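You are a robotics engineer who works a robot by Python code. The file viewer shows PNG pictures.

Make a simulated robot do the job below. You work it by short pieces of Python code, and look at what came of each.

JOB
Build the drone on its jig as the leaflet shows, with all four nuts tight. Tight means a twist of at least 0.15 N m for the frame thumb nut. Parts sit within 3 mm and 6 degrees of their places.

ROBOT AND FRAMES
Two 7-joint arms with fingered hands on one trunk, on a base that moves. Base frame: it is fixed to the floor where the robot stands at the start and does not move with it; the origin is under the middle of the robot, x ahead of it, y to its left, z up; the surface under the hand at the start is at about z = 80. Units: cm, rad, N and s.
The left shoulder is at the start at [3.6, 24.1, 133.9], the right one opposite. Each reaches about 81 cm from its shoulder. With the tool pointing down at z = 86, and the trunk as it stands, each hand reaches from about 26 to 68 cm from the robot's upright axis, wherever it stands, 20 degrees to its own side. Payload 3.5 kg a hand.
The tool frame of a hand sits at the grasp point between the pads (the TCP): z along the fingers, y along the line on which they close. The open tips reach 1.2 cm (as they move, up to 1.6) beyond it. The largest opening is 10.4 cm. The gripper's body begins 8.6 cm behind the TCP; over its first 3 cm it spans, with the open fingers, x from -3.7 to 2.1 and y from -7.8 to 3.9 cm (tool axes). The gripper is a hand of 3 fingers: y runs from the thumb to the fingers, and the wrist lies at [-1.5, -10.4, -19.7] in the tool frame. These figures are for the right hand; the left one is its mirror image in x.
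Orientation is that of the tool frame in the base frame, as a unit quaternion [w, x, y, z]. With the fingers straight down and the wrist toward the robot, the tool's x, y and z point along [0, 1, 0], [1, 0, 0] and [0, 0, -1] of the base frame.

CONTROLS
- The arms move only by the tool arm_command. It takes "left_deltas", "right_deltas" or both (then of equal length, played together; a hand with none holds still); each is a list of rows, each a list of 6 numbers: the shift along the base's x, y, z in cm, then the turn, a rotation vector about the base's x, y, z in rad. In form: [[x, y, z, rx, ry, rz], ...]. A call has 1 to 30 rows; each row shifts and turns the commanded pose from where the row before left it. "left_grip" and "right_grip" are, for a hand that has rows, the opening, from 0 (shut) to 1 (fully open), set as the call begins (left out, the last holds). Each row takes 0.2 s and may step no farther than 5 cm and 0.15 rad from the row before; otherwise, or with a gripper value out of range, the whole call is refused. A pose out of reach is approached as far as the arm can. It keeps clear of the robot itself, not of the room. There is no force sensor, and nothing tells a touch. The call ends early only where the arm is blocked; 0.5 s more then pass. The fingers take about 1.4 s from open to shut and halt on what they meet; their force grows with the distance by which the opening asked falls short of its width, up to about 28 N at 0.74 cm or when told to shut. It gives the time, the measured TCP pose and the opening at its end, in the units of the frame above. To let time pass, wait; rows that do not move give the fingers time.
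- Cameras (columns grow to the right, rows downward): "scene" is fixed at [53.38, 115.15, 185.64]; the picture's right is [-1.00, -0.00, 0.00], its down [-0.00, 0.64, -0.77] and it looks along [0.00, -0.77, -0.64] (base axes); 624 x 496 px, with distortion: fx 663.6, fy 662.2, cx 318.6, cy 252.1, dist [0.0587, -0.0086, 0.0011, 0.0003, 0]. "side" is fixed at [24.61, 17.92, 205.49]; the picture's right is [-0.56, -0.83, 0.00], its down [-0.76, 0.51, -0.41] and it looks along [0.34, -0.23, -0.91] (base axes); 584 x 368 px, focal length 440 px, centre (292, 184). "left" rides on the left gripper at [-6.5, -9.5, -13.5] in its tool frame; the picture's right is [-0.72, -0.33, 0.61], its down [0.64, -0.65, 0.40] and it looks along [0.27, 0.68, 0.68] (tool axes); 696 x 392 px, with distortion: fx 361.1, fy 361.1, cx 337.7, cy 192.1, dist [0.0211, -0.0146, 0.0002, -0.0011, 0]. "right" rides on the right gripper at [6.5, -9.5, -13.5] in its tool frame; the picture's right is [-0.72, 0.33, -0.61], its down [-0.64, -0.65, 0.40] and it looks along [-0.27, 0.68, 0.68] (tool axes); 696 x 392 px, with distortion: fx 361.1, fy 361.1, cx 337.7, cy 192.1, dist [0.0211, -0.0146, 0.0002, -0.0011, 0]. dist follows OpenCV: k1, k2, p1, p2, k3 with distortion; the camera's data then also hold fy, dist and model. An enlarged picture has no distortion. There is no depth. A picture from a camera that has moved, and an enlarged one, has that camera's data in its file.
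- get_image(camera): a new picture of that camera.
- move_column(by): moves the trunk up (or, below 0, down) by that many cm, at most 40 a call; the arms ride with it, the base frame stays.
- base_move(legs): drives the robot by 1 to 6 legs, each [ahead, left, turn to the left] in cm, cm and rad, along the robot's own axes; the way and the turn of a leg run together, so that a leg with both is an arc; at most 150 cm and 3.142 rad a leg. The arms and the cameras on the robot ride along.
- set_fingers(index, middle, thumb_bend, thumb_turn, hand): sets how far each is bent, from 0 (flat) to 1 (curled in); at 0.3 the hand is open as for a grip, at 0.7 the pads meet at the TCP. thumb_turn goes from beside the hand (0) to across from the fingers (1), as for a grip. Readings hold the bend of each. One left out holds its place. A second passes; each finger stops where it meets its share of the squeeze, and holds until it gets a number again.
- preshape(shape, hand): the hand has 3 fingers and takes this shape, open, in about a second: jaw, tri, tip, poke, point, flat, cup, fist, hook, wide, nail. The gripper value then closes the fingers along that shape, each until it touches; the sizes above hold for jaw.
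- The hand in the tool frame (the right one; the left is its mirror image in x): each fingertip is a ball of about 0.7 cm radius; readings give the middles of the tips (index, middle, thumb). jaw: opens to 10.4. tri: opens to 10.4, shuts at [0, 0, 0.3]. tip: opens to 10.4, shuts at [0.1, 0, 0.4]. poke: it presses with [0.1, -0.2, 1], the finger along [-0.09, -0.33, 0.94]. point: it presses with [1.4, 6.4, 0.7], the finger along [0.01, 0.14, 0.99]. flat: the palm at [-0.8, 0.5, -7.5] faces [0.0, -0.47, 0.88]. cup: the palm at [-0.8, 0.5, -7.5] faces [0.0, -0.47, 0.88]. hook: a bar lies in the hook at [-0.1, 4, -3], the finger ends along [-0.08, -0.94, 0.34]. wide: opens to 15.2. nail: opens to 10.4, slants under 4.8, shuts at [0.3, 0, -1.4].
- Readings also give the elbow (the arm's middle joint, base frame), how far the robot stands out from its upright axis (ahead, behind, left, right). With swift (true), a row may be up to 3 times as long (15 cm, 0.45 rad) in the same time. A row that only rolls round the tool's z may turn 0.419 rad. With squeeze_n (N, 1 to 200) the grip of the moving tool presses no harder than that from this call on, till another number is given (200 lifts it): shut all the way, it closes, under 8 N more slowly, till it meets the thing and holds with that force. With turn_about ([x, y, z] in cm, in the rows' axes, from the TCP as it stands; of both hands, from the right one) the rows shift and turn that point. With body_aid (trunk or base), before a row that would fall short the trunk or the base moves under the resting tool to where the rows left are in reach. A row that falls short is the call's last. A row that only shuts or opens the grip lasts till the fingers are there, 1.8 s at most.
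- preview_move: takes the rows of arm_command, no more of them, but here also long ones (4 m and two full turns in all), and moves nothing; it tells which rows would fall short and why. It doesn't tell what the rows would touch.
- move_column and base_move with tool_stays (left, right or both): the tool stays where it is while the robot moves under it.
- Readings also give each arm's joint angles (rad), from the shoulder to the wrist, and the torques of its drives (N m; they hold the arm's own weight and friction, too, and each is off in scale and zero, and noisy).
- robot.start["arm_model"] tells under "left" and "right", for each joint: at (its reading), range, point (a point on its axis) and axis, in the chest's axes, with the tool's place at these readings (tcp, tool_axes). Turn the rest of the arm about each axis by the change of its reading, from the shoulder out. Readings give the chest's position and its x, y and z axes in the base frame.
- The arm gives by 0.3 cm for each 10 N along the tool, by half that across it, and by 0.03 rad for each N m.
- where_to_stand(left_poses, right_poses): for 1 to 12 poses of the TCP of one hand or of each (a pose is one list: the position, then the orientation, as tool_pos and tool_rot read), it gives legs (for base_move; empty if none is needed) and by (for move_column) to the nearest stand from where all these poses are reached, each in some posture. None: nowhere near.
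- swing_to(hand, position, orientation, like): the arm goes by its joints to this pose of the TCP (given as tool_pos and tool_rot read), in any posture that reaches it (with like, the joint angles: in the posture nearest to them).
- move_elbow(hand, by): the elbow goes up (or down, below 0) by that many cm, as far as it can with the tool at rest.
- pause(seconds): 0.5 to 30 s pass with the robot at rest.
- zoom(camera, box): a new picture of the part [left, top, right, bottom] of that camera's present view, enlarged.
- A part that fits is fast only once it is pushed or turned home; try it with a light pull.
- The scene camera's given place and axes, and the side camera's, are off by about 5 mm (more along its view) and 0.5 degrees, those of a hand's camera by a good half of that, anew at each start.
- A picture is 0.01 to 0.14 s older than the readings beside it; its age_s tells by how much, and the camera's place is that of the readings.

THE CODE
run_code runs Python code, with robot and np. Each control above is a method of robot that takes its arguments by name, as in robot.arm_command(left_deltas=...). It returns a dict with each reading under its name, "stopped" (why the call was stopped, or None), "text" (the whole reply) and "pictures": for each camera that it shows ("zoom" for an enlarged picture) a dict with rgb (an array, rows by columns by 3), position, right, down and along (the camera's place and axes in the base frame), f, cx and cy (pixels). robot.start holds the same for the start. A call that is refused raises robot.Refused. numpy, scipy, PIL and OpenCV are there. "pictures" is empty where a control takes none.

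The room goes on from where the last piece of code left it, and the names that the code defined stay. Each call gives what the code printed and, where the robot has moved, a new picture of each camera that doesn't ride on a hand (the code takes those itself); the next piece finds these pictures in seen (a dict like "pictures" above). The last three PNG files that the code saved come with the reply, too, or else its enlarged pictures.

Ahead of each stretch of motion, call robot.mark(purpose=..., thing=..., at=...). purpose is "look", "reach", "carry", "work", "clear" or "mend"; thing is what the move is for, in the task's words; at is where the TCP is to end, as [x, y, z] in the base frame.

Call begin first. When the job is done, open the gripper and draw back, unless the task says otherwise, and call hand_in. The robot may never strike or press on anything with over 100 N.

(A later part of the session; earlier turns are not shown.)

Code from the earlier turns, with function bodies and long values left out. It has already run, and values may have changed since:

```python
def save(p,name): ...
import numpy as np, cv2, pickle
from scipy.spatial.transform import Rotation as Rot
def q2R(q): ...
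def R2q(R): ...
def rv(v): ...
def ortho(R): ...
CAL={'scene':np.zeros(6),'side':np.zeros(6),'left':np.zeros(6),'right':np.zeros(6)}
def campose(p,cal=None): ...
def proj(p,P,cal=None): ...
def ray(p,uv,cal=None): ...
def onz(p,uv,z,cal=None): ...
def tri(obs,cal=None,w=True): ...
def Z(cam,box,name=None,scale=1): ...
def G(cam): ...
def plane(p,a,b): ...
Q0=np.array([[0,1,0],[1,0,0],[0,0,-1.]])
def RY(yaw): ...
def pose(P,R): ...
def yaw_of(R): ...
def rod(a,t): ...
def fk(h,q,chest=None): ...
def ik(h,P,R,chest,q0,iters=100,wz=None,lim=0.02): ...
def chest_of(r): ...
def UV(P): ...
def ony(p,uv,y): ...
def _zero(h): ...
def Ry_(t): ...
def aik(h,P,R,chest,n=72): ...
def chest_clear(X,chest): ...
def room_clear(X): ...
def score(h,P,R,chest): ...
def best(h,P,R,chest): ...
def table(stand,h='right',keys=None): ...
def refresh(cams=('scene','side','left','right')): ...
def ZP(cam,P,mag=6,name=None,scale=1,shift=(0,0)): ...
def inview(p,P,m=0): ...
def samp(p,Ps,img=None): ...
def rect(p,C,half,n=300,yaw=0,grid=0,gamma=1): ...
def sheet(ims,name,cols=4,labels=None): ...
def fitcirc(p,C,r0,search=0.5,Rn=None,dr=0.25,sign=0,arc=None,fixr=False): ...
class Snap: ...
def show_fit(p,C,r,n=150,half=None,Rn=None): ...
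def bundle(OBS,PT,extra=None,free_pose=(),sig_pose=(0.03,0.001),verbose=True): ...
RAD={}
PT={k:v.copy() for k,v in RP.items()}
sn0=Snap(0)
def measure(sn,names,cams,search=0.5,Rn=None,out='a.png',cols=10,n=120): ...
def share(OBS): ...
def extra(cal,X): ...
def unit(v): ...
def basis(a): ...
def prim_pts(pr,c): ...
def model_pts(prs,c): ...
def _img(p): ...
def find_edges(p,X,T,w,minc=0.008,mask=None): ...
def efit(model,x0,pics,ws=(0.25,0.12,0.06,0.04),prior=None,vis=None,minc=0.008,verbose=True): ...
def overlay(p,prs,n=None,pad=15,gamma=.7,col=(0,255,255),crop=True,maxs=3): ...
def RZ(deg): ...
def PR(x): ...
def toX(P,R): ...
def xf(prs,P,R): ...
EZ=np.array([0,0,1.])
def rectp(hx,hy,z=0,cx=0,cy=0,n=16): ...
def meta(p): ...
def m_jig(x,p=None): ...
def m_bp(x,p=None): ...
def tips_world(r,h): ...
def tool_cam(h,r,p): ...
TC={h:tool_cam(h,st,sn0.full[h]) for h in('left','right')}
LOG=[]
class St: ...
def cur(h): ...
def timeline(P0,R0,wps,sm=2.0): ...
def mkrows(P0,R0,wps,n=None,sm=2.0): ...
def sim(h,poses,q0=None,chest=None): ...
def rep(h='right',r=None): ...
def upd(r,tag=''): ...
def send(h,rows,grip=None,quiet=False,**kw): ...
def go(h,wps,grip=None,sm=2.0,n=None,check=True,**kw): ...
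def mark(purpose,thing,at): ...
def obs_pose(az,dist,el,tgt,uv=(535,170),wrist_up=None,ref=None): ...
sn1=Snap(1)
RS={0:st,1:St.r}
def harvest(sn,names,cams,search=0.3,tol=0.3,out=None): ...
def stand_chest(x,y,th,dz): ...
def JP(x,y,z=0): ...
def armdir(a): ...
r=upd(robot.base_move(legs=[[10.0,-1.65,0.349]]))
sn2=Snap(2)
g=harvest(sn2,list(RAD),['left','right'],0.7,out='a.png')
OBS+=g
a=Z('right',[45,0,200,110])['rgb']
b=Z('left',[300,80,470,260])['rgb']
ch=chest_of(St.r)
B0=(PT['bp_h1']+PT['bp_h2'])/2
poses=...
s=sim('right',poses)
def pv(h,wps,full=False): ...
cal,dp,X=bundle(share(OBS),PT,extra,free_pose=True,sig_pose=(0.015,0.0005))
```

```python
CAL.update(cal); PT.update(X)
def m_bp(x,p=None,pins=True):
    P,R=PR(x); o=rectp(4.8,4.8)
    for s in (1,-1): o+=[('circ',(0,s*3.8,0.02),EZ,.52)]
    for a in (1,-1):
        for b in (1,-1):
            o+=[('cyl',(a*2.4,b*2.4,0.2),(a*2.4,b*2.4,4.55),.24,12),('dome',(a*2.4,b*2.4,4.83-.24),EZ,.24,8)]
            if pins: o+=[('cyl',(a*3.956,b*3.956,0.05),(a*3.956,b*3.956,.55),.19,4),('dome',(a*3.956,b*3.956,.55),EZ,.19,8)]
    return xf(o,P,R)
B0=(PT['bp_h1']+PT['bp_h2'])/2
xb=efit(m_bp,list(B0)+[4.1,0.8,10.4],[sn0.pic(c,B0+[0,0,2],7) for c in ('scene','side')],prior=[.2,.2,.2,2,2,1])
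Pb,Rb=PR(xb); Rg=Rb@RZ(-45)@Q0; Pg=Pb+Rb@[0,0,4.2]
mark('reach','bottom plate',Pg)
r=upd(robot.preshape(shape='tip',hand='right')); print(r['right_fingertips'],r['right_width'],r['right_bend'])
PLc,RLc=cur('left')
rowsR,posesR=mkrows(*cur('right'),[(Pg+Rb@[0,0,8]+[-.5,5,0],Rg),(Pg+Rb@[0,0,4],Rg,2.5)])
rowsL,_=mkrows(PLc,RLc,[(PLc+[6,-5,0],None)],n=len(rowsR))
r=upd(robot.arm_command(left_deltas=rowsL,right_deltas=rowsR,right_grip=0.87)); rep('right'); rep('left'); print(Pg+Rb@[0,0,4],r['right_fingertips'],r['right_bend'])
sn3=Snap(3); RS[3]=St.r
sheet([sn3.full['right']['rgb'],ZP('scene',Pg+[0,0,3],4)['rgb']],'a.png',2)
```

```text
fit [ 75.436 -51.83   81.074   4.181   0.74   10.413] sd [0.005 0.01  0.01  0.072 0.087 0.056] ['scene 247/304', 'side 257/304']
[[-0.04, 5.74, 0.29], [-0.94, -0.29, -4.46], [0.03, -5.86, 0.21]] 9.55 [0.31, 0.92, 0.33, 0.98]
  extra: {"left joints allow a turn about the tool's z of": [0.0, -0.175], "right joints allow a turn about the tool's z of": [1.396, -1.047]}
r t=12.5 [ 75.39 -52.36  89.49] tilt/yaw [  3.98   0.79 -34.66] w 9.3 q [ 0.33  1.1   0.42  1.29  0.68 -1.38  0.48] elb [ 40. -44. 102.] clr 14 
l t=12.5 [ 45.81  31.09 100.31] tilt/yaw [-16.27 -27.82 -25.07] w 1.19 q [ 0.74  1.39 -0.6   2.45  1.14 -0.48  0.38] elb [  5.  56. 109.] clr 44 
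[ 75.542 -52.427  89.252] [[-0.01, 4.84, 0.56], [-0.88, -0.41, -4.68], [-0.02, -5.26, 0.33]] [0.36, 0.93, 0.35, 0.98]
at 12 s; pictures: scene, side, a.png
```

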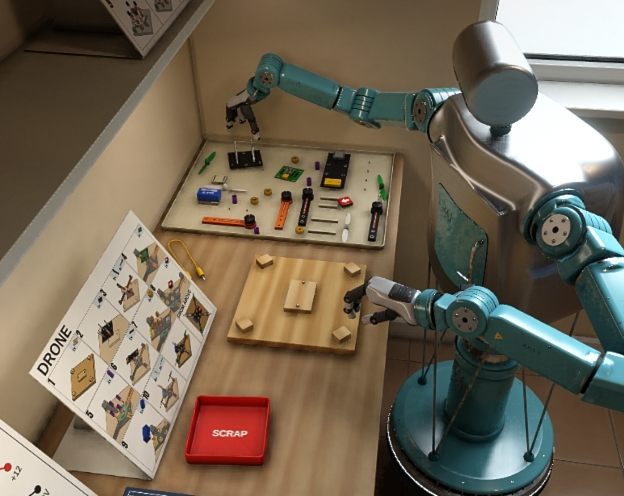

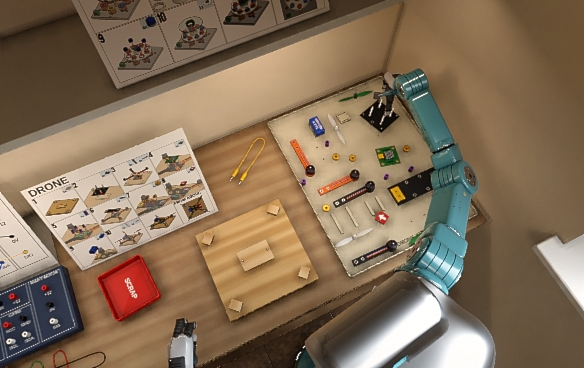

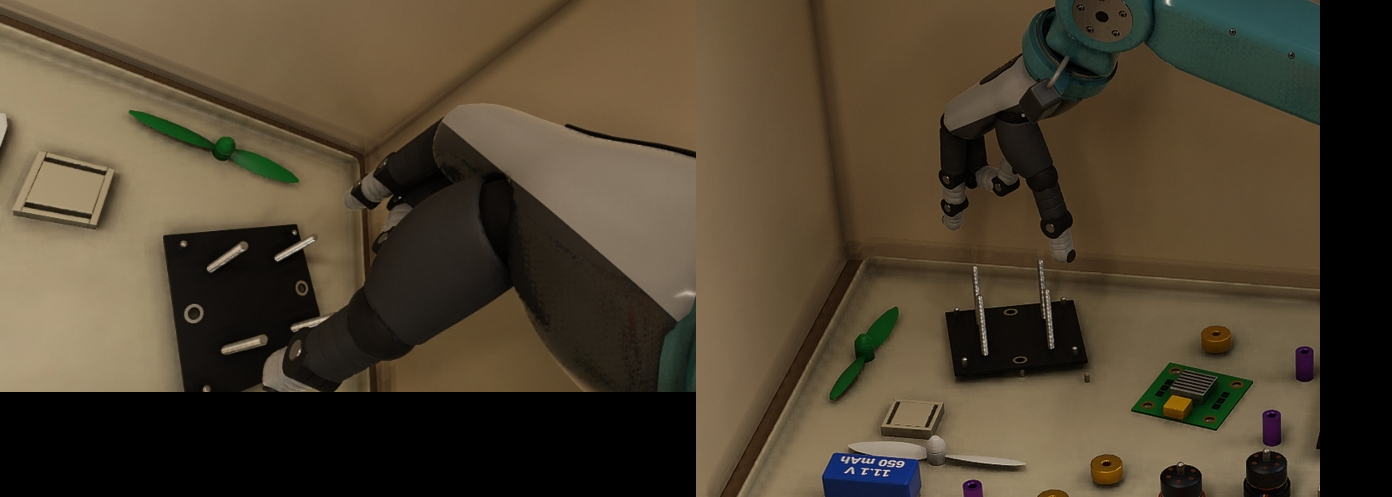

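```python
Rb=PR(xb)[1]
g=[]
for k in('bp_h1','bp_h2'):
    p=sn3.pic('right',PT[k],1); C,r_,rms,ok=fitcirc(p,PT[k],.52,.3,Rb); print(k,C-PT[k],r_,rms,ok); g.append((meta(p),k,proj(p,C)))
OBS+=g; OBS+=harvest(sn3,[k for k in RAD if k[:2]!='bp'],['left'],0.6)
cal,dp,X=bundle(share(OBS),PT,extra,free_pose=True,sig_pose=(0.015,0.0005),verbose=False); CAL.update(cal); PT.update(X)
for c in cal: print(c,cal[c])
print({k:v.round(3).tolist() for k,v in dp.items()}); print(X['tp1'],X['o1_h1'])
TCs={'left':[],'right':[]}
for s_,sn in [(0,sn0),(1,sn1),(2,sn2),(3,sn3)]:
    for h in TCs: TCs[h].append(tool_cam(h,RS[s_],sn.full[h]))
for h in TCs: TC[h]=(Rot.from_matrix([t[0] for t in TCs[h]]).mean().as_matrix(),np.mean([t[1] for t in TCs[h]],0)); print(h,np.array([t[1] for t in TCs[h]]))
def tcp(h,p=None):
    """TCP from the hand camera's place"""
    p=p or G(h); Rc,c=campose(p,{h:np.zeros(6)}); R=Rc@TC[h][0].T; return c-R@TC[h][1],R
P,R=tcp('right'); print(P,toX(P,R@Q0.T)[3:])
tw=P+np.array(St.r['right_fingertips'])@R.T
ims=[];lab=[]
for i in (0,2):
    for c in ('right','scene','side','left'):
        if not inview(sn3.full[c],tw[i],-10): continue
        p=sn3.pic(c,tw[i],1.5); ims.append(overlay(p,[('dome',tw[i],[0,0,-1],.7,24,3.0)],(300,300),pad=30,maxs=4)); lab.append('%s %d'%(c,i))
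sheet(ims,'a.png',4,lab)
```

```text
bp_h1 [-0.092 -0.191 -0.013] 0.5319020805738237 0.0012017854595938904 1.0
bp_h2 [-0.103 -0.159 -0.01 ] 0.5305893017270813 0.0011494448698899519 1.0
kept 5 of 7
scene [ 0.085 -0.216  0.17  -0.002  0.     0.005]
side [ 0.256 -0.059 -0.091 -0.003  0.001  0.007]
left [-0.062  0.044 -0.489 -0.002 -0.     0.004]
right [-0.323  0.076 -0.083 -0.    -0.002  0.001]
{('left', 0): [0.005, 0.015, 0.01, -0.001, -0.0, 0.002], ('left', 1): [-0.01, 0.015, -0.006, 0.0, -0.0, -0.001], ('left', 2): [0.008, -0.016, -0.02, 0.001, 0.001, -0.001], ('left', 3): [-0.003, -0.013, 0.015, -0.001, -0.0, 0.0], ('right', 0): [0.007, 0.019, -0.008, -0.001, 0.0, -0.001], ('right', 1): [-0.002, -0.013, 0.003, 0.001, -0.0, 0.001], ('right', 2): [0.004, 0.001, -0.001, -0.0, 0.0, -0.0], ('right', 3): [-0.012, -0.006, 0.006, 0.0, -0.0, 0.0]}
[ 50.646 -47.895  81.393] [ 82.776 -22.429  81.197]
left [[ -6.729  -9.431 -13.554]
 [ -6.479  -9.323 -13.581]
 [ -6.365  -9.404 -13.387]
 [ -6.437  -9.391 -13.493]]
right [[  6.39   -9.5   -13.4  ]
 [  6.321  -9.465 -13.454]
 [  6.418  -9.482 -13.424]
 [  6.414  -9.412 -13.539]]
[ 75.443 -52.372  89.57 ] [  3.999   0.798 -34.701]
at 12 s; pictures: a.png
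```

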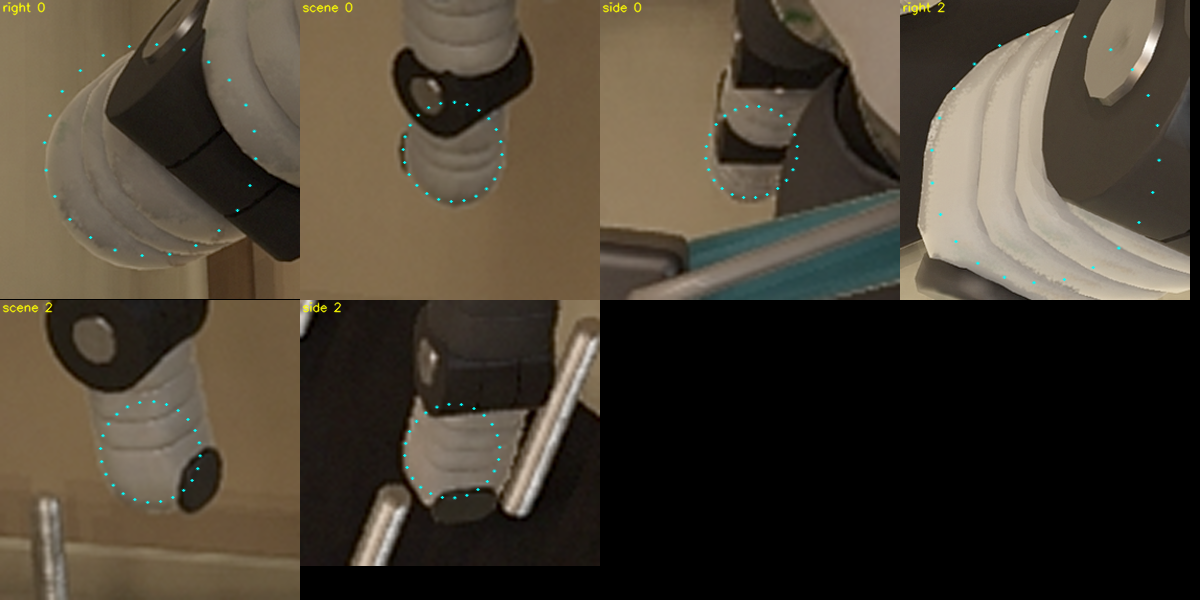

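```python
def cur(h): return tcp(h)
xb=efit(m_bp,xb+[-.2,0,-.1,0,0,0],[sn0.pic(c,B0+[0,0,2],7) for c in ('scene','side')]+[sn3.pic('right',PT['bp_h2'],1),sn3.pic('right',PT['bp_h1'],1)],prior=[.2,.2,.2,2,2,1])
Pb,Rb=PR(xb); Rg=Rb@RZ(-45)@Q0; Pg=Pb+Rb@[0,0,4.25]+Rg@[0.04,0.12,0]
go('right',[(Pg,Rg,1.5)],check=False)
P,R=cur('right'); print('err',R.T@(P-Pg))
r=send('right',[[0]*6],grip=0,squeeze_n=10); print(r['right_fingertips'],r['right_bend'])
sn=Snap(4)
sheet([ZP('right',Pg+[0,0,-1],2)['rgb'],ZP('scene',Pg+[0,0,-1],6)['rgb']],'a.png',2)
```

```text
fit [ 75.184 -51.871  80.933   4.108   0.751  10.305] sd [0.004 0.007 0.009 0.071 0.083 0.05 ] ['scene 248/304', 'side 256/304', 'right 19/304', 'right 9/304']
  extra: {"right joints allow a turn about the tool's z of": [1.396, -1.047]}
r t=14.0 [ 75.47 -52.34  85.07] tilt/yaw [  3.98   0.79 -34.66] w 9.3 q [ 0.3   1.03  0.41  1.26  0.64 -1.28  0.48] elb [ 39. -43. 100.] clr 14 
err [0.166 0.108 0.27 ]
  extra: {"right joints allow a turn about the tool's z of": [1.396, -1.047]}
r t=15.6 [ 75.45 -52.35  85.05] tilt/yaw [  3.98   0.79 -34.66] w 8.1 q [ 0.3   1.03  0.41  1.26  0.64 -1.28  0.48] elb [ 39. -43. 100.] clr 14 
[[0.14, 4.41, 0.62], [-0.94, -0.45, -5.24], [-0.02, -3.99, 0.39]] [0.4, 0.97, 0.42, 1.0]
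at 16 s; pictures: scene, side, a.png
```

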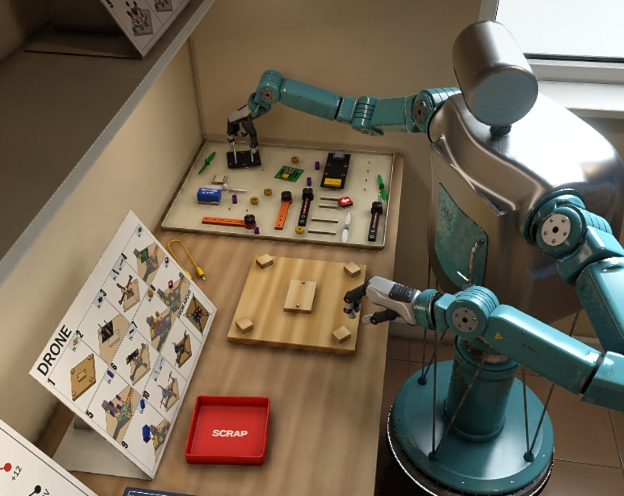

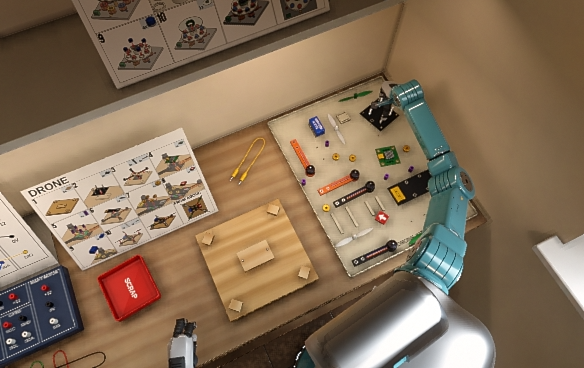

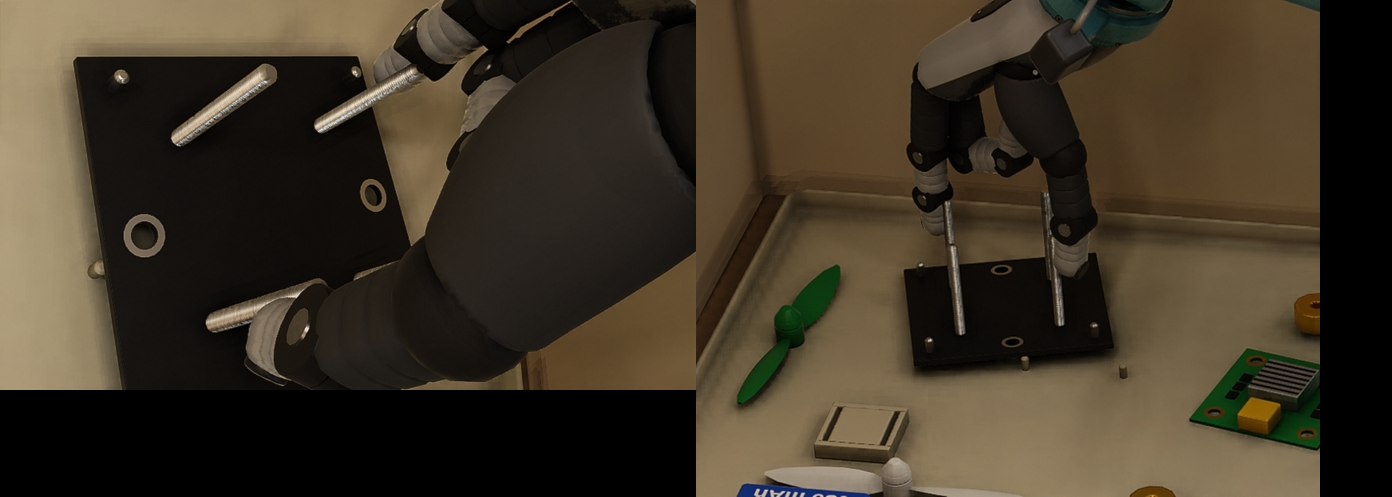

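```python
def upd(r,tag=''):
    if 'right_tool_pos' in r: St.r=r; LOG.append((tag,{k:v for k,v in r.items() if k not in('pictures',)}))
    known=set(robot.start)|{'pictures'}
    ex={k:v for k,v in r.items() if k not in known and 'joints allow' not in k}
    if ex: print('  extra:',ex)
    return r
def inhand(x,T): P,R=PR(x); return T[1].T@(P-T[0]),T[1].T@R
def fromhand(I,T): return toX(T[0]+T[1]@I[0],T[1]@I[1])
def showI(I): return np.r_[I[0],toX(np.zeros(3),Q0@I[1])[3:]]
def fit_bp(sn,x0,cams=('scene','side','right'),ws=(0.4,0.25,0.12,0.06,0.04),out='a.png'):
    C=PR(x0)[0]+[0,0,1.5]; pics=[sn.pic(c,C,7,mag=2 if c=='right' else 5 if c=='left' else 6) for c in cams]
    x=efit(m_bp,x0,pics,ws=ws,prior=[.4,.4,.3,3,3,4])
    if out: sheet([overlay(p,m_bp(x),(460,400)) for p in pics],out,3)
    return x
x1=fit_bp(sn,xb+[.3,-.3,0,0,0,0],out=None); T1=tcp('right'); I=inhand(x1,T1); print(showI(I))
mark('carry','bottom plate',JP(0,0,4.5))
go('right',[(T1[0]+[0,0,3.5],None,1.5)],check=False)
sn=Snap(5); T1=tcp('right'); x1=fit_bp(sn,fromhand(I,T1)); I=inhand(x1,T1); print(showI(I),St.r['right_fingertips'])
```

```text
fit [ 75.636 -52.14   80.782   2.593   0.335   9.276] sd [0.005 0.01  0.012 0.096 0.1   0.062] ['scene 179/304', 'side 161/304', 'right 56/304']
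[-0.148  0.322  4.092 -0.865 -1.288 43.867]
r t=17.1 [ 75.42 -52.3   88.31] tilt/yaw [  4.03   0.95 -34.66] w 2.0 q [ 0.32  1.08  0.42  1.29  0.67 -1.36  0.48] elb [ 40. -44. 101.] clr 14 
fit [ 75.644 -52.37   84.312   2.258  -1.27    8.781] sd [0.009 0.016 0.018 0.125 0.146 0.098] ['scene 59/304', 'side 48/304', 'right 34/304']
[-0.128  0.333  4.167 -0.244 -2.692 43.43 ] [[-0.06, 1.82, 0.41], [-0.92, -0.43, -4.81], [0.05, -1.77, 0.35]]
at 18 s; pictures: scene, side, a.png
```

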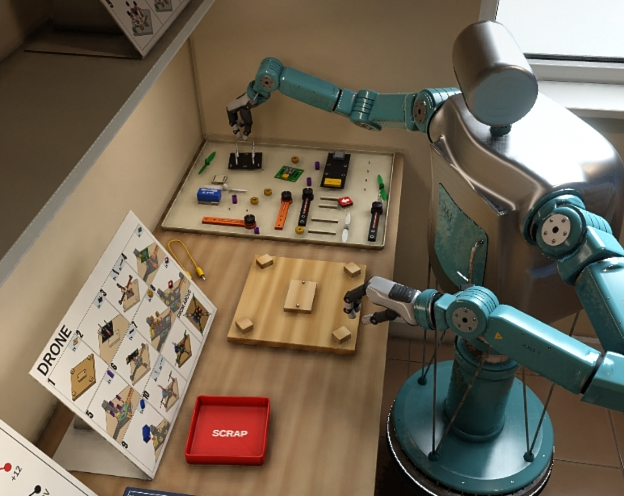

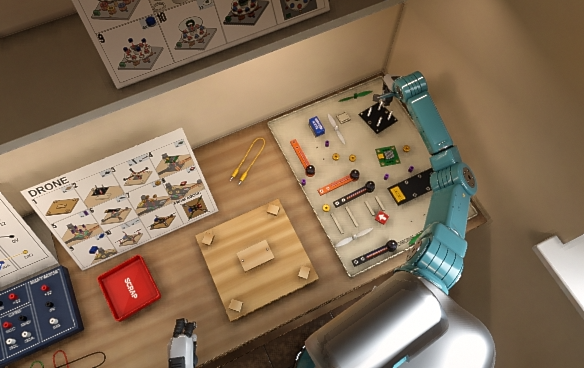

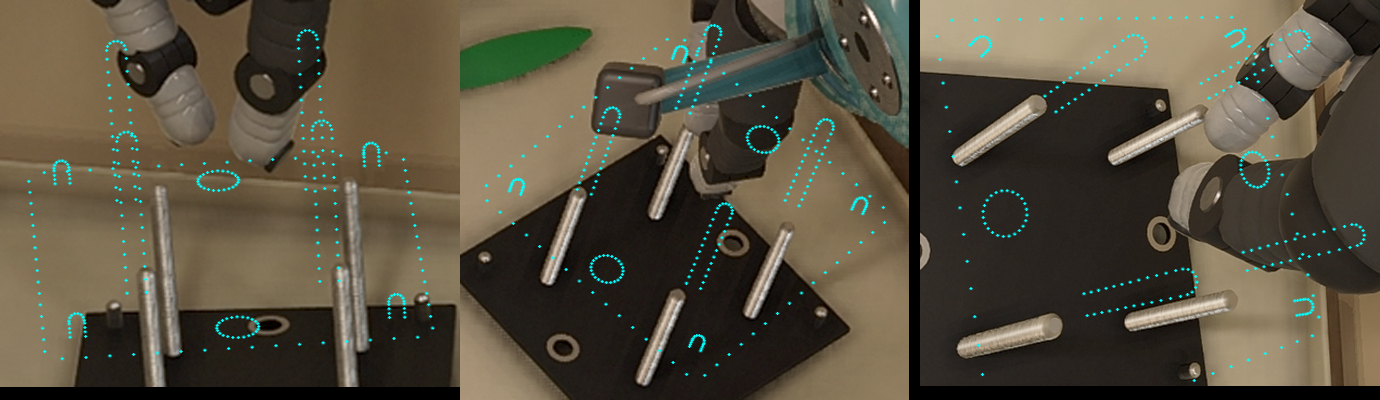

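```python
C=np.array([75.6,-52.3,80.6])
ps=sn.pic('scene',C+[0,0,1.5],9); pd=sn.pic('side',C+[0,0,1],9); pr_=Z('right',[120,170,440,392])
sheet([ps['rgb'],pr_['rgb'],rect(pd,C,8,496,grid=1)],'a.png',3)
```

```text
at 18 s; pictures: none, as the robot has not moved
```

View /workdir/runs/start0/a.png

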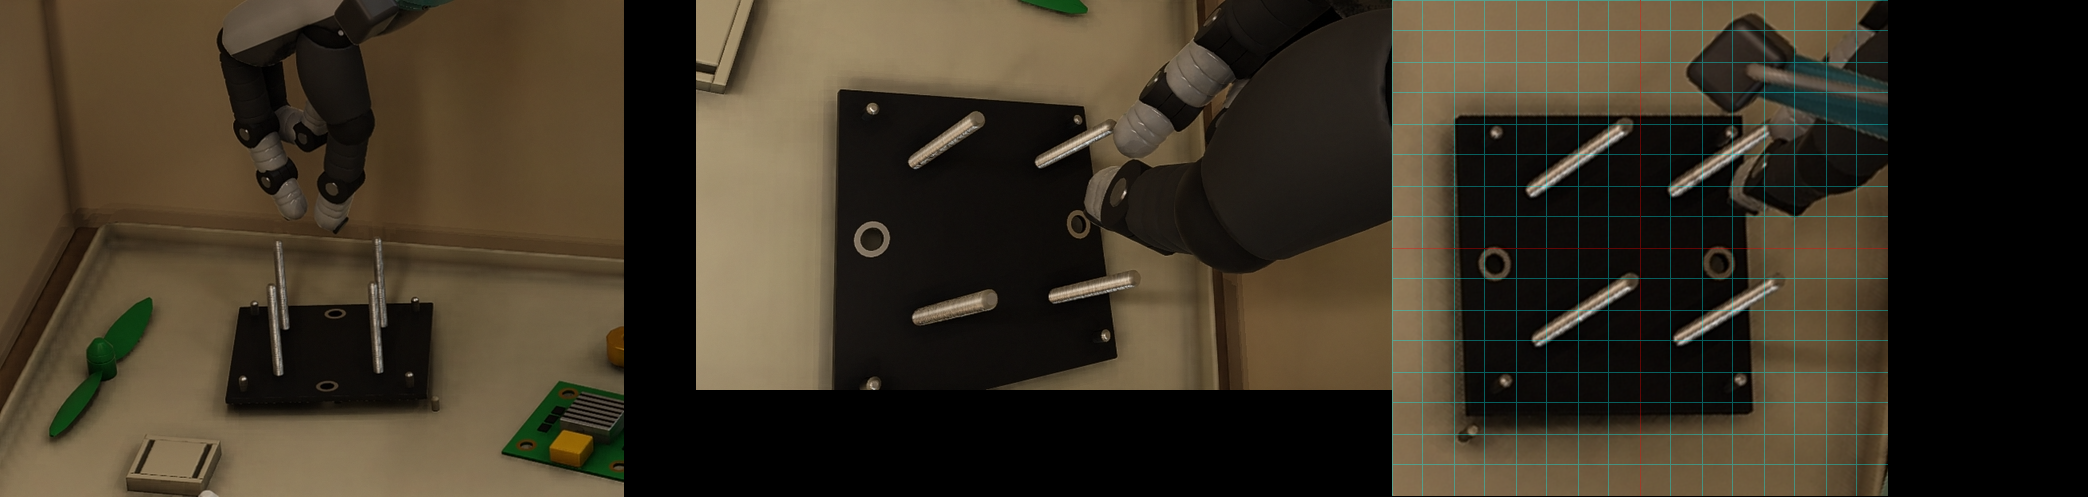

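```python
x1=fit_bp(sn,[75.15,-51.0,80.9,4,0,1.5],ws=(0.5,0.3,0.2,0.12,0.06,0.04),out='b.png')
for t,r in LOG[-4:]: print(r['time_s'],r['right_width'],r['right_fingertips'],r['right_bend'])
```

```text
fit [ 74.936 -51.028  80.974   4.694   0.199   2.181] sd [0.003 0.005 0.008 0.058 0.06  0.04 ] ['scene 221/304', 'side 235/304', 'right 230/304']
12.5 9.3 [[-0.01, 4.84, 0.56], [-0.88, -0.41, -4.68], [-0.02, -5.26, 0.33]] [0.36, 0.93, 0.35, 0.98]
14.0 9.3 [[-0.01, 4.84, 0.56], [-0.88, -0.41, -4.68], [-0.02, -5.26, 0.33]] [0.36, 0.93, 0.35, 0.98]
15.6 8.1 [[0.14, 4.41, 0.62], [-0.94, -0.45, -5.24], [-0.02, -3.99, 0.39]] [0.4, 0.97, 0.42, 1.0]
17.1 2.0 [[-0.06, 1.82, 0.41], [-0.92, -0.43, -4.81], [0.05, -1.77, 0.35]] [0.61, 0.93, 0.63, 1.0]
at 18 s; pictures: b.png
```

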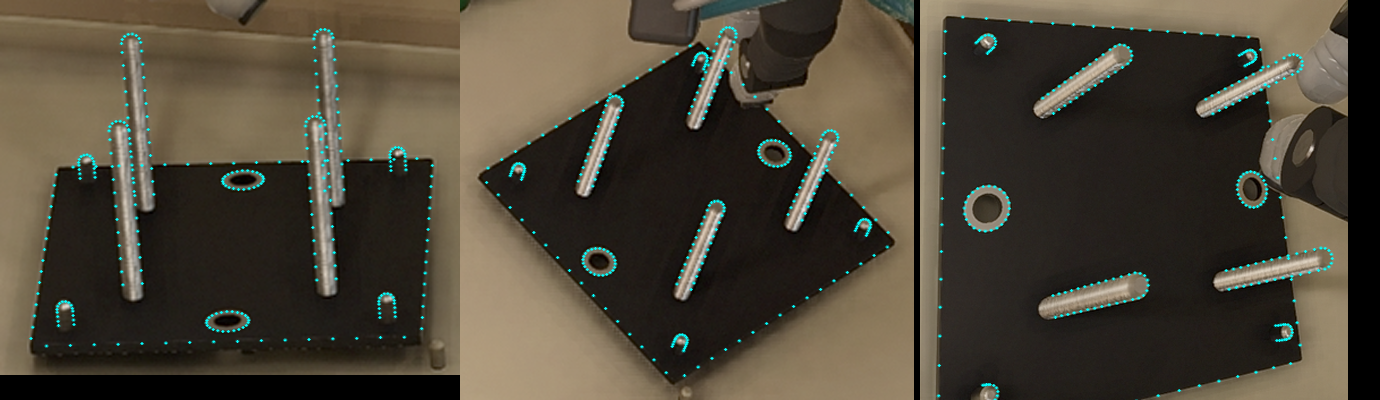

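```python
def m_arm(x,p=None):
    P,R=PR(x); d=x[6:] if len(x)>6 else AD; x0,hw,t,L,rb,rm,zm,rs,zs=d
    c=R.T@(campose(p)[1]-P) if p is not None else np.array([0,0,50.])
    o=[('circ',(0,0,0),EZ,.475),('circ',(2.2,0,0),EZ,.43),('circ',(0,0,0),EZ,.275,16),('circ',(2.2,0,0),EZ,.23,16),('seg',(-x0,-hw,0),(-x0,hw,0),8)]
    for s in(1,-1):
        o.append(('seg',(-x0,s*hw,0),(L-2.6,s*hw,0),24))
        if p is not None and p.setdefault('_s%d'%s,bool(s*c[1]>3)): o.append(('seg',(-x0,s*hw,-t),(L-2,s*hw,-t),24))
    if p is not None and p.setdefault('_e',bool(c[0]<-4)): o.append(('seg',(-x0,-hw,-t),(-x0,hw,-t),8))
    o+=[('far',(L,0,zm),EZ,rm,16),('cyl',(L,0,zm-.9),(L,0,zm-.1),rm,4),('dome',(L,0,zs-rs),EZ,rs,8),('cyl',(L,0,zm+.1),(L,0,zs-rs),rs,3)]
    return xf(o,P,R)
def clean(p): return {k:v for k,v in p.items() if k[0]!='_' or k=='_f'}
def armx(a): d=armdir(a); return list(PT[a+'_h1'])+[0,0,np.degrees(np.arctan2(d[1],d[0]))]
a='o2'; C=PT[a+'_h1']+armdir(a)*5.5
pics=[clean(p) for p in sn0.pics['right'] if inview(p,PT['o2_h1'],10) or inview(p,PT[a+'_h1']+armdir(a)*11.6+[0,0,2],10)]+[clean(sn0.pic(c,C,7)) if False else clean(ZP(c,C,6)) for c in ('scene',)]+[clean(p) for p in sn1.pics['right'] if inview(p,PT['o2_h1'],10) or inview(p,PT[a+'_h1']+armdir(a)*11.6+[0,0,2],10)]
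xa=efit(m_arm,armx(a)+[.9,.9,.85,11.6,1.5,1.35,2.0,.25,2.75],pics,ws=(0.3,0.2,0.12,0.06,0.04),prior=[.1,.1,.1,0,0,1,.2,.1,.2,.2,0,.1,.3,.05,.3])
sheet([overlay(p,m_arm(xa,p),(460,330)) for p in pics],'a.png',3)
def m_peg(x,p=None): return [('cyl',(x[0],x[1],x[2]),(x[0],x[1],x[2]+x[4]),x[3],6),('near',x[:3],EZ,x[3],8),('far',(x[0],x[1],x[2]+x[4]),EZ,x[3],8)]
C=np.array([69.7,-46.7,80.6]); pics=[ZP('scene',C),ZP('side',C),sn0.pic('right',PT['e3'],1) if inview(sn0.pic('right',PT['e3'],1),C,10) else None]; pics=[p for p in pics if p]
xp=efit(m_peg,[69.65,-46.7,80.3,.17,.7],pics,prior=[.3,.3,.3,.05,.2]); sheet([overlay(p,m_peg(xp),(200,200),pad=30) for p in pics],'b.png',3)
Pb,Rb=PR(x1); print('peg in plate frame',Rb.T@(xp[:3]-Pb))
```

```text
fit [ 63.779 -19.676  81.256   0.      0.    -97.698   0.885   0.997   0.867  11.591   1.5     1.38    1.704   0.251   2.845] sd [0.006 0.003 0.006 0.    0.    0.045 0.006 0.005 0.009 0.006 0.    0.008 0.022 0.008 0.024] ['right 124/198', 'right 110/198', 'right 43/198', 'right 64/198', 'scene 122/206', 'right 21/198', 'right 11/198', 'right 10/198']
fit [ 69.622 -46.744  80.31    0.175   0.575] sd [0.014 0.034 0.038 0.014 0.046] ['scene 24/28', 'side 22/28']
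peg in plate frame [-5.148  4.413 -1.031]
at 18 s; pictures: a.png, b.png
```

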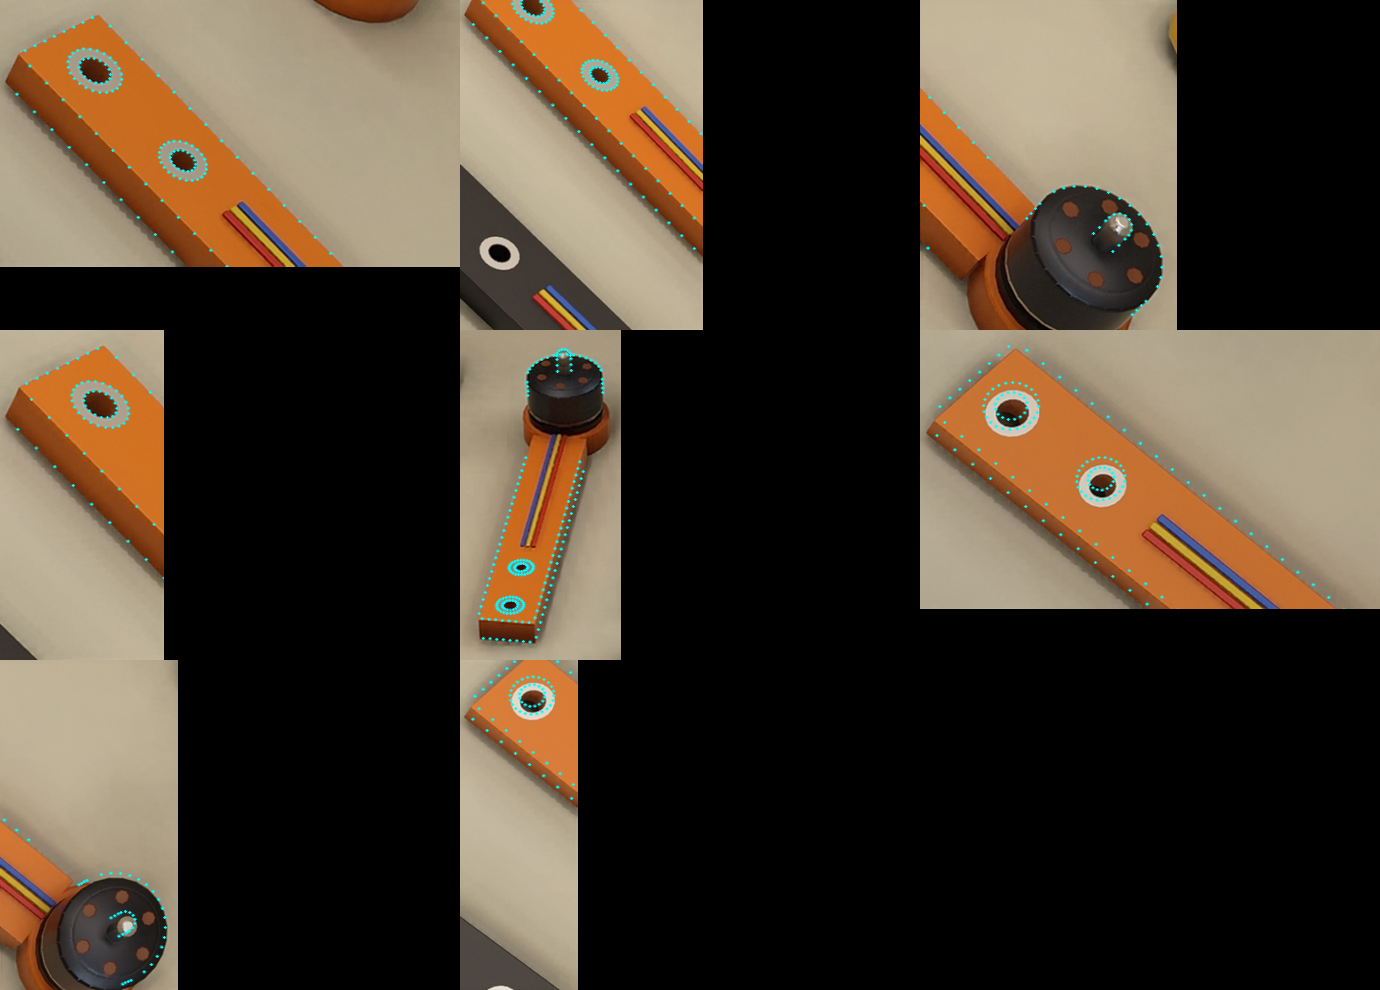

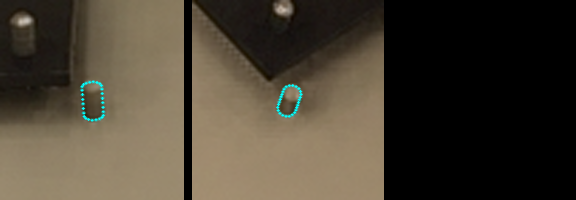

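```python
AD=[.9,1.0,.9,11.6,1.55,1.39,1.72,.25,2.85]; FLOOR=80.30
mark('mend','bottom plate',Pb+Rb@[-1,3.3,0.3])
r=upd(robot.preshape(shape='jaw',hand='right'))
r=upd(robot.set_fingers(index=0.14,middle=0.14,thumb_bend=0.40,thumb_turn=1.0,hand='right')); print(r['right_fingertips'],r['right_bend'],r['right_width'])
F=np.array(r['right_fingertips']); mid=(F[2]+(F[0]+F[1])/2)/2; dv=(F[0]+F[1])/2-F[2]; pitch=np.arctan2(dv[2],dv[1]); print(mid,np.degrees(pitch))
Rg=Rb@Q0@rv([-pitch,0,0]); print(Rb.T@Rg@dv)
Pg=Pb+Rb@[0,3.25,-0.15]-Rg@(mid*[0,1,1])
P0,R0=cur('right')
go('right',[(Pg+[0,-1.5,7.5],Rg),(Pg+Rb@[0,0,2.5],Rg,2.0)],check=True)
sn=Snap(6); P,R=tcp('right'); tw=P+np.array(St.r['right_fingertips'])@R.T; print((tw-Pb)@Rb)
p=ZP('scene',P+[-0.5,0,0],6); p2=Z('right',[150,120,500,392])
prs=[('dome',t,[0,0,-1],.7,24,3.0) for t in tw]
sheet([overlay(p,prs,(900,700),pad=80),overlay(p2,prs,crop=False)],'a.png',2)
```

```text
[[0.87, 8.01, -0.93], [-1.15, 7.96, -0.2], [-0.01, -4.72, 0.3]] [0.15, 0.18, 0.35, 0.99] 11.28
[-0.075  1.632 -0.133] -3.894882660300491
[12.734 -0.13   0.   ]
r t=23.3 [ 73.16 -47.92  83.42] tilt/yaw [4.87 3.9  2.11] w 12.9 q [ 0.2   0.99  0.55  1.25  1.05 -1.28 -0.25] elb [ 38. -43.  98.] clr 12 
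[[ 6.542  4.204  2.71 ]
 [ 6.846  2.166  2.062]
 [-8.013  3.548  2.663]]
at 23 s; pictures: scene, side, a.png
```

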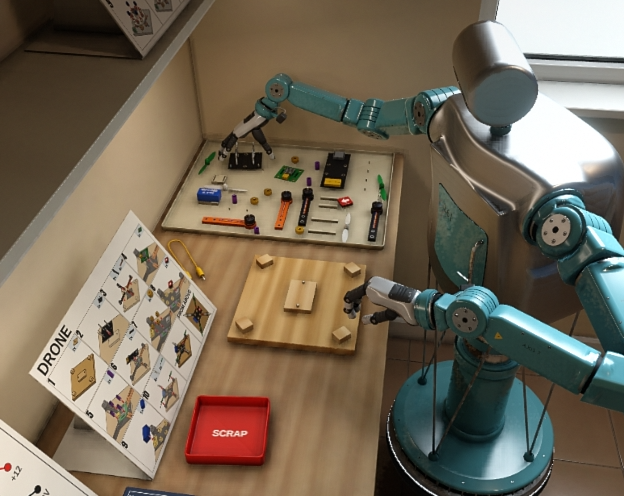

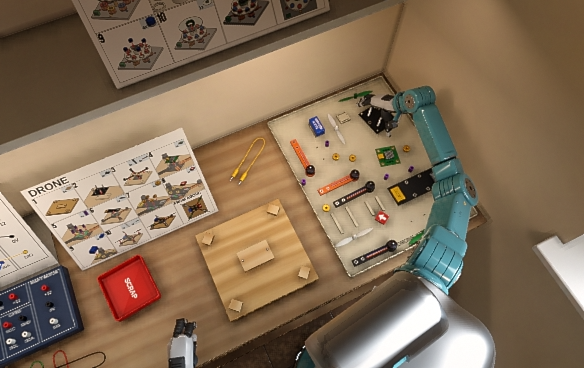

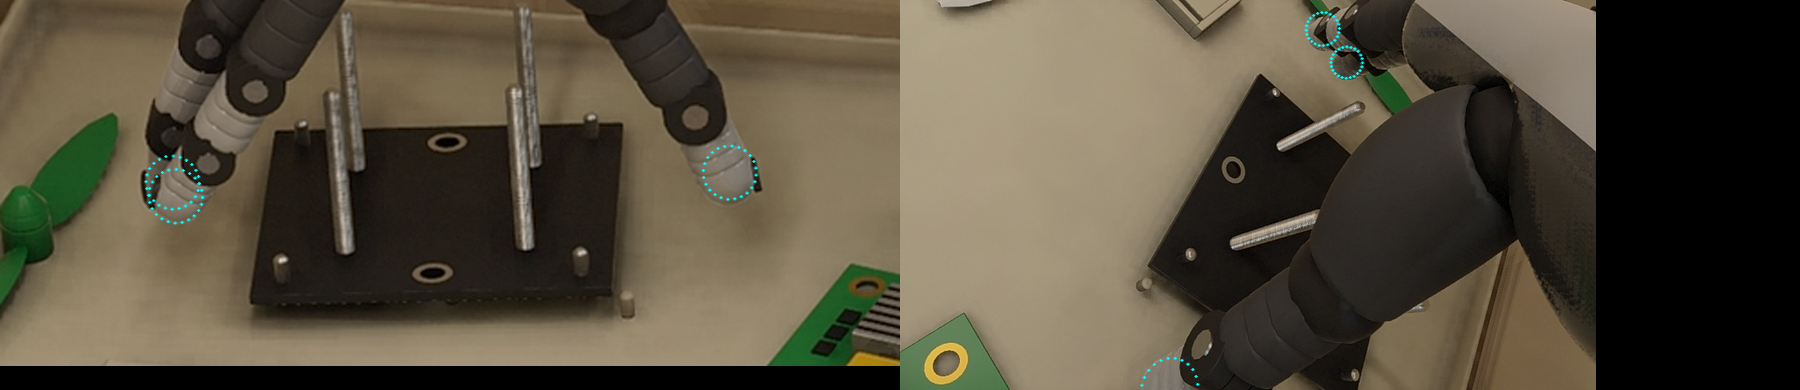

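```python
for t,r in LOG[-4:]: print(r['time_s'],r['right_shape'],r['right_width'],r['right_fingertips'],r['right_bend'])
Z('scene',[205,95,309,178],'a.png',1.6)
```

```text
17.1 tip 2.0 [[-0.06, 1.82, 0.41], [-0.92, -0.43, -4.81], [0.05, -1.77, 0.35]] [0.61, 0.93, 0.63, 1.0]
18.5 jaw 9.27 [[0.38, 5.16, 0.51], [-1.14, 5.23, 0.47], [0.01, -5.53, 0.32]] [0.34, 0.36, 0.34, 0.98]
19.9 fingers 11.28 [[0.87, 8.01, -0.93], [-1.15, 7.96, -0.2], [-0.01, -4.72, 0.3]] [0.15, 0.18, 0.35, 0.99]
23.3 fingers 12.9 [[0.93, 8.26, -1.02], [-1.11, 8.61, -0.4], [0.24, -6.26, -0.04]] [0.13, 0.14, 0.15, 1.0]
at 23 s; pictures: a.png
```

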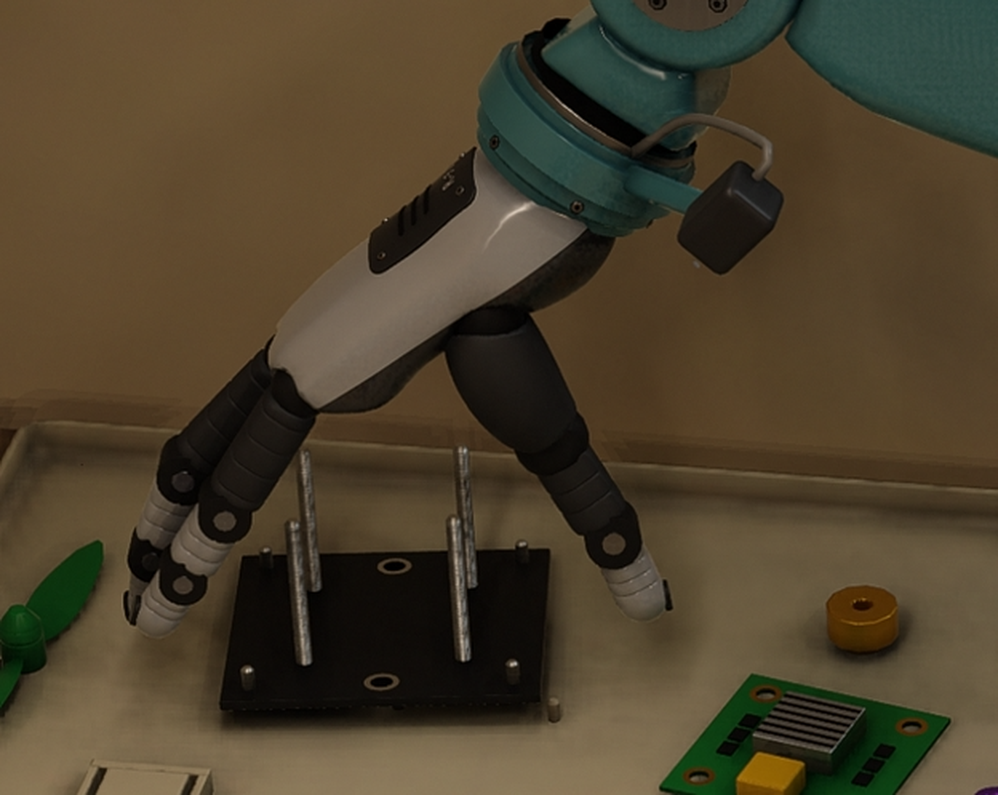

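```python
Rg=Rb@Q0; Pg=Pb+Rb@[0,3.2,-0.15]-Rg@[0,0,0.35]
go('right',[(Pg+Rb@[0,0,1.8],Rg,0.6,0.03)],grip=1.0,check=False,squeeze_n=20)
print(St.r['right_shape'],St.r['right_fingertips'],St.r['right_bend'])
sn=Snap(7); P,R=tcp('right'); tw=P+np.array(St.r['right_fingertips'])@R.T; print((tw-Pb)@Rb)
p=ZP('scene',P+[-0.5,0,0],6); p2=Z('right',[150,120,500,392])
prs=[('dome',t,[0,0,-1],.7,24,3.0) for t in tw]+xf(rectp(4.8,4.8),Pb,Rb)
sheet([overlay(p,prs,(700,500),pad=50),overlay(p2,prs,crop=False)],'a.png',2)
```

```text
r t=24.5 [ 74.79 -48.02  83.27] tilt/yaw [4.94 0.34 2.27] w 9.63 q [ 0.24  0.98  0.53  1.21  1.04 -1.22 -0.29] elb [ 38. -42.  98.] clr 12 
jaw [[0.6, 5.86, 0.15], [-1.15, 5.87, 0.39], [-0.02, -6.02, 0.15]] [0.31, 0.3, 0.34, 0.97]
[[ 5.772  3.763  1.823]
 [ 5.785  2.014  1.574]
 [-6.106  3.11   1.871]]
at 26 s; pictures: scene, side, a.png
```

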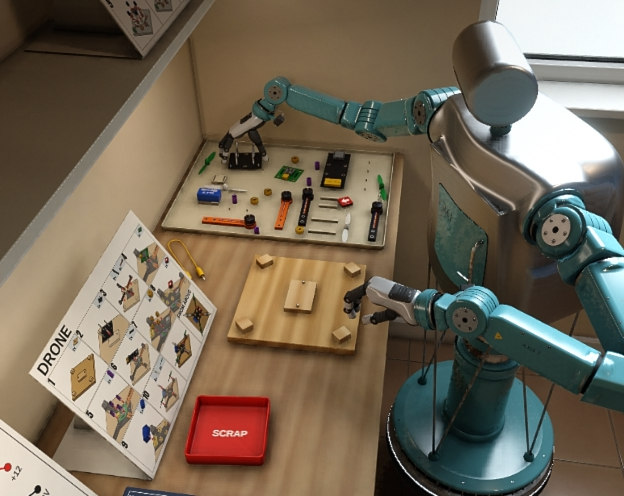

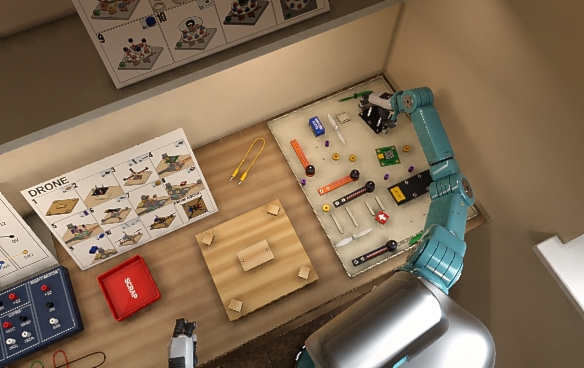

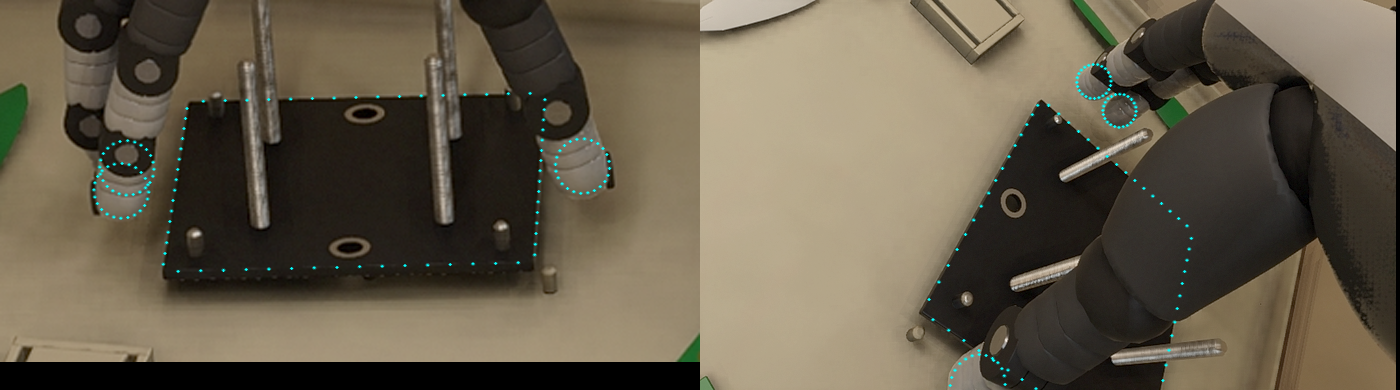

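```python
Rg=RY(2.2); Pg=Pb+Rb@[0.0,3.25,0]; Pg[2]=81.42
go('right',[(Pg+[0,0,.6],Rg,0.8,0.04),(Pg,Rg,0.4)],check=False)
P,R=tcp('right'); tw=P+np.array(St.r['right_fingertips'])@R.T; print(P-Pg,'\n',(tw-Pb)@Rb,tw[:,2]-FLOOR)
sn=Snap(8); x2=fit_bp(sn,x1,out=None,cams=('scene','side'))
p=ZP('scene',P+[-0.5,0,0],6); p2=Z('right',[150,120,500,392])
prs=[('dome',t,[0,0,-1],.7,24,3.0) for t in tw]
sheet([overlay(p,prs,(700,500),pad=70),overlay(p2,prs,crop=False)],'a.png',2)
```

```text
r t=30.4 [ 74.84 -47.65  81.64] tilt/yaw [-0.16 -0.17  2.11] w 9.57 q [ 0.21  0.95  0.5   1.26  0.96 -1.15 -0.26] elb [ 38. -42.  97.] clr 11 
[ 0.124  0.042 -0.002] 
 [[ 5.985  3.906  0.005]
 [ 6.001  2.142 -0.087]
 [-5.893  3.251 -0.006]] [0.997 0.76  0.937]
fit [ 74.93  -51.013  80.975   4.601   0.199   2.122] sd [0.007 0.015 0.014 0.099 0.137 0.083] ['scene 189/304', 'side 122/304']
at 34 s; pictures: scene, side, a.png
```

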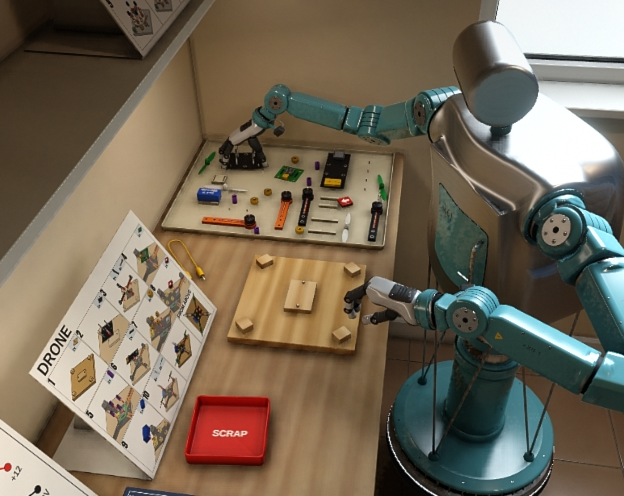

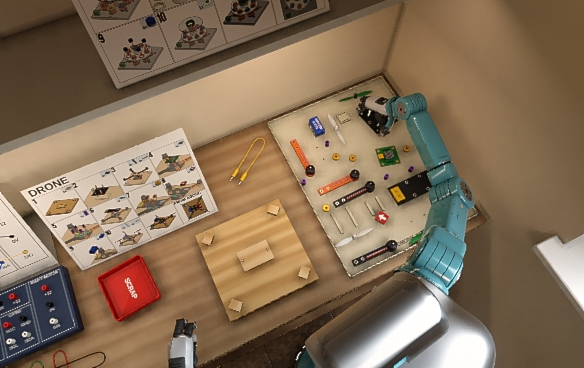

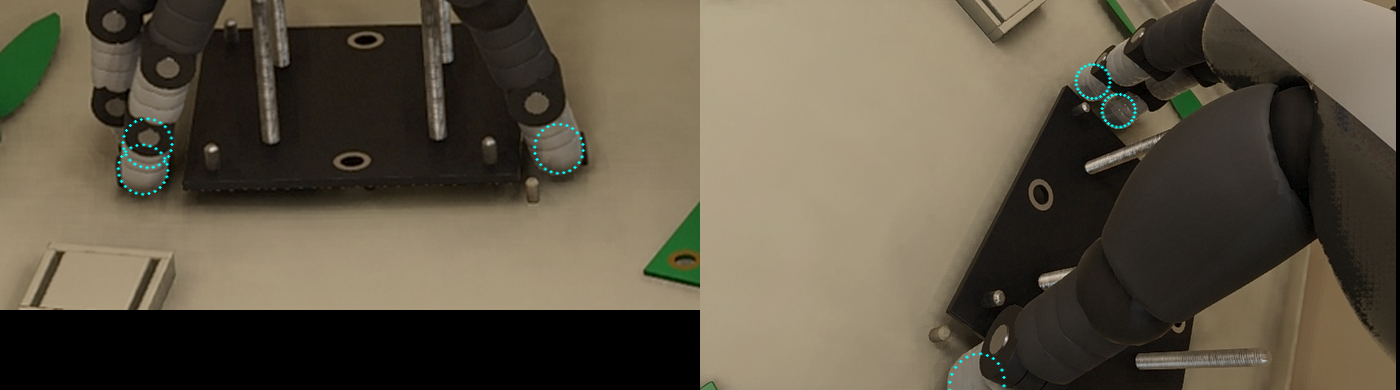

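```python
r=send('right',[[-0.06,0,-0.08,0,0,0],[0]*6,[0]*6,[0]*6,[0]*6],grip=0,squeeze_n=16); print(r['right_fingertips'],r['right_bend'])
sn=Snap(9); T1=tcp('right'); x2=fit_bp(sn,x2,out=None); I=inhand(x2,T1); print(showI(I))
P,R=T1; tw=P+np.array(St.r['right_fingertips'])@R.T; Pb2,Rb2=PR(x2); print((tw-Pb2)@Rb2,tw[:,2]-FLOOR)
p=ZP('scene',P+[-0.5,0,0],6); p2=Z('right',[150,120,500,392])
prs=[('dome',t,[0,0,-1],.7,24,3.0) for t in tw]
sheet([overlay(p,prs,(700,500),pad=70),overlay(p2,prs,crop=False)],'a.png',2)
```

```text
r t=38.1 [ 74.76 -47.73  81.38] tilt/yaw [-0.07 -0.41  2.35] w 9.43 q [ 0.19  0.94  0.51  1.27  0.96 -1.15 -0.26] elb [ 38. -42.  97.] clr 11 
[[0.62, 5.44, 0.47], [-1.14, 5.49, 0.4], [0.01, -5.21, 0.46]] [0.33, 0.34, 0.34, 0.98]
fit [ 75.017 -51.042  80.962   4.592   0.169   1.962] sd [0.006 0.01  0.01  0.088 0.111 0.069] ['scene 178/304', 'side 120/304', 'right 39/304']
[-3.334  0.175  0.471  4.741  0.351 -0.436]
[[ 5.236  3.981 -0.293]
 [ 5.299  2.234 -0.077]
 [-5.409  3.291 -0.298]] [0.688 0.763 0.63 ]
at 38 s; pictures: scene, side, a.png
```

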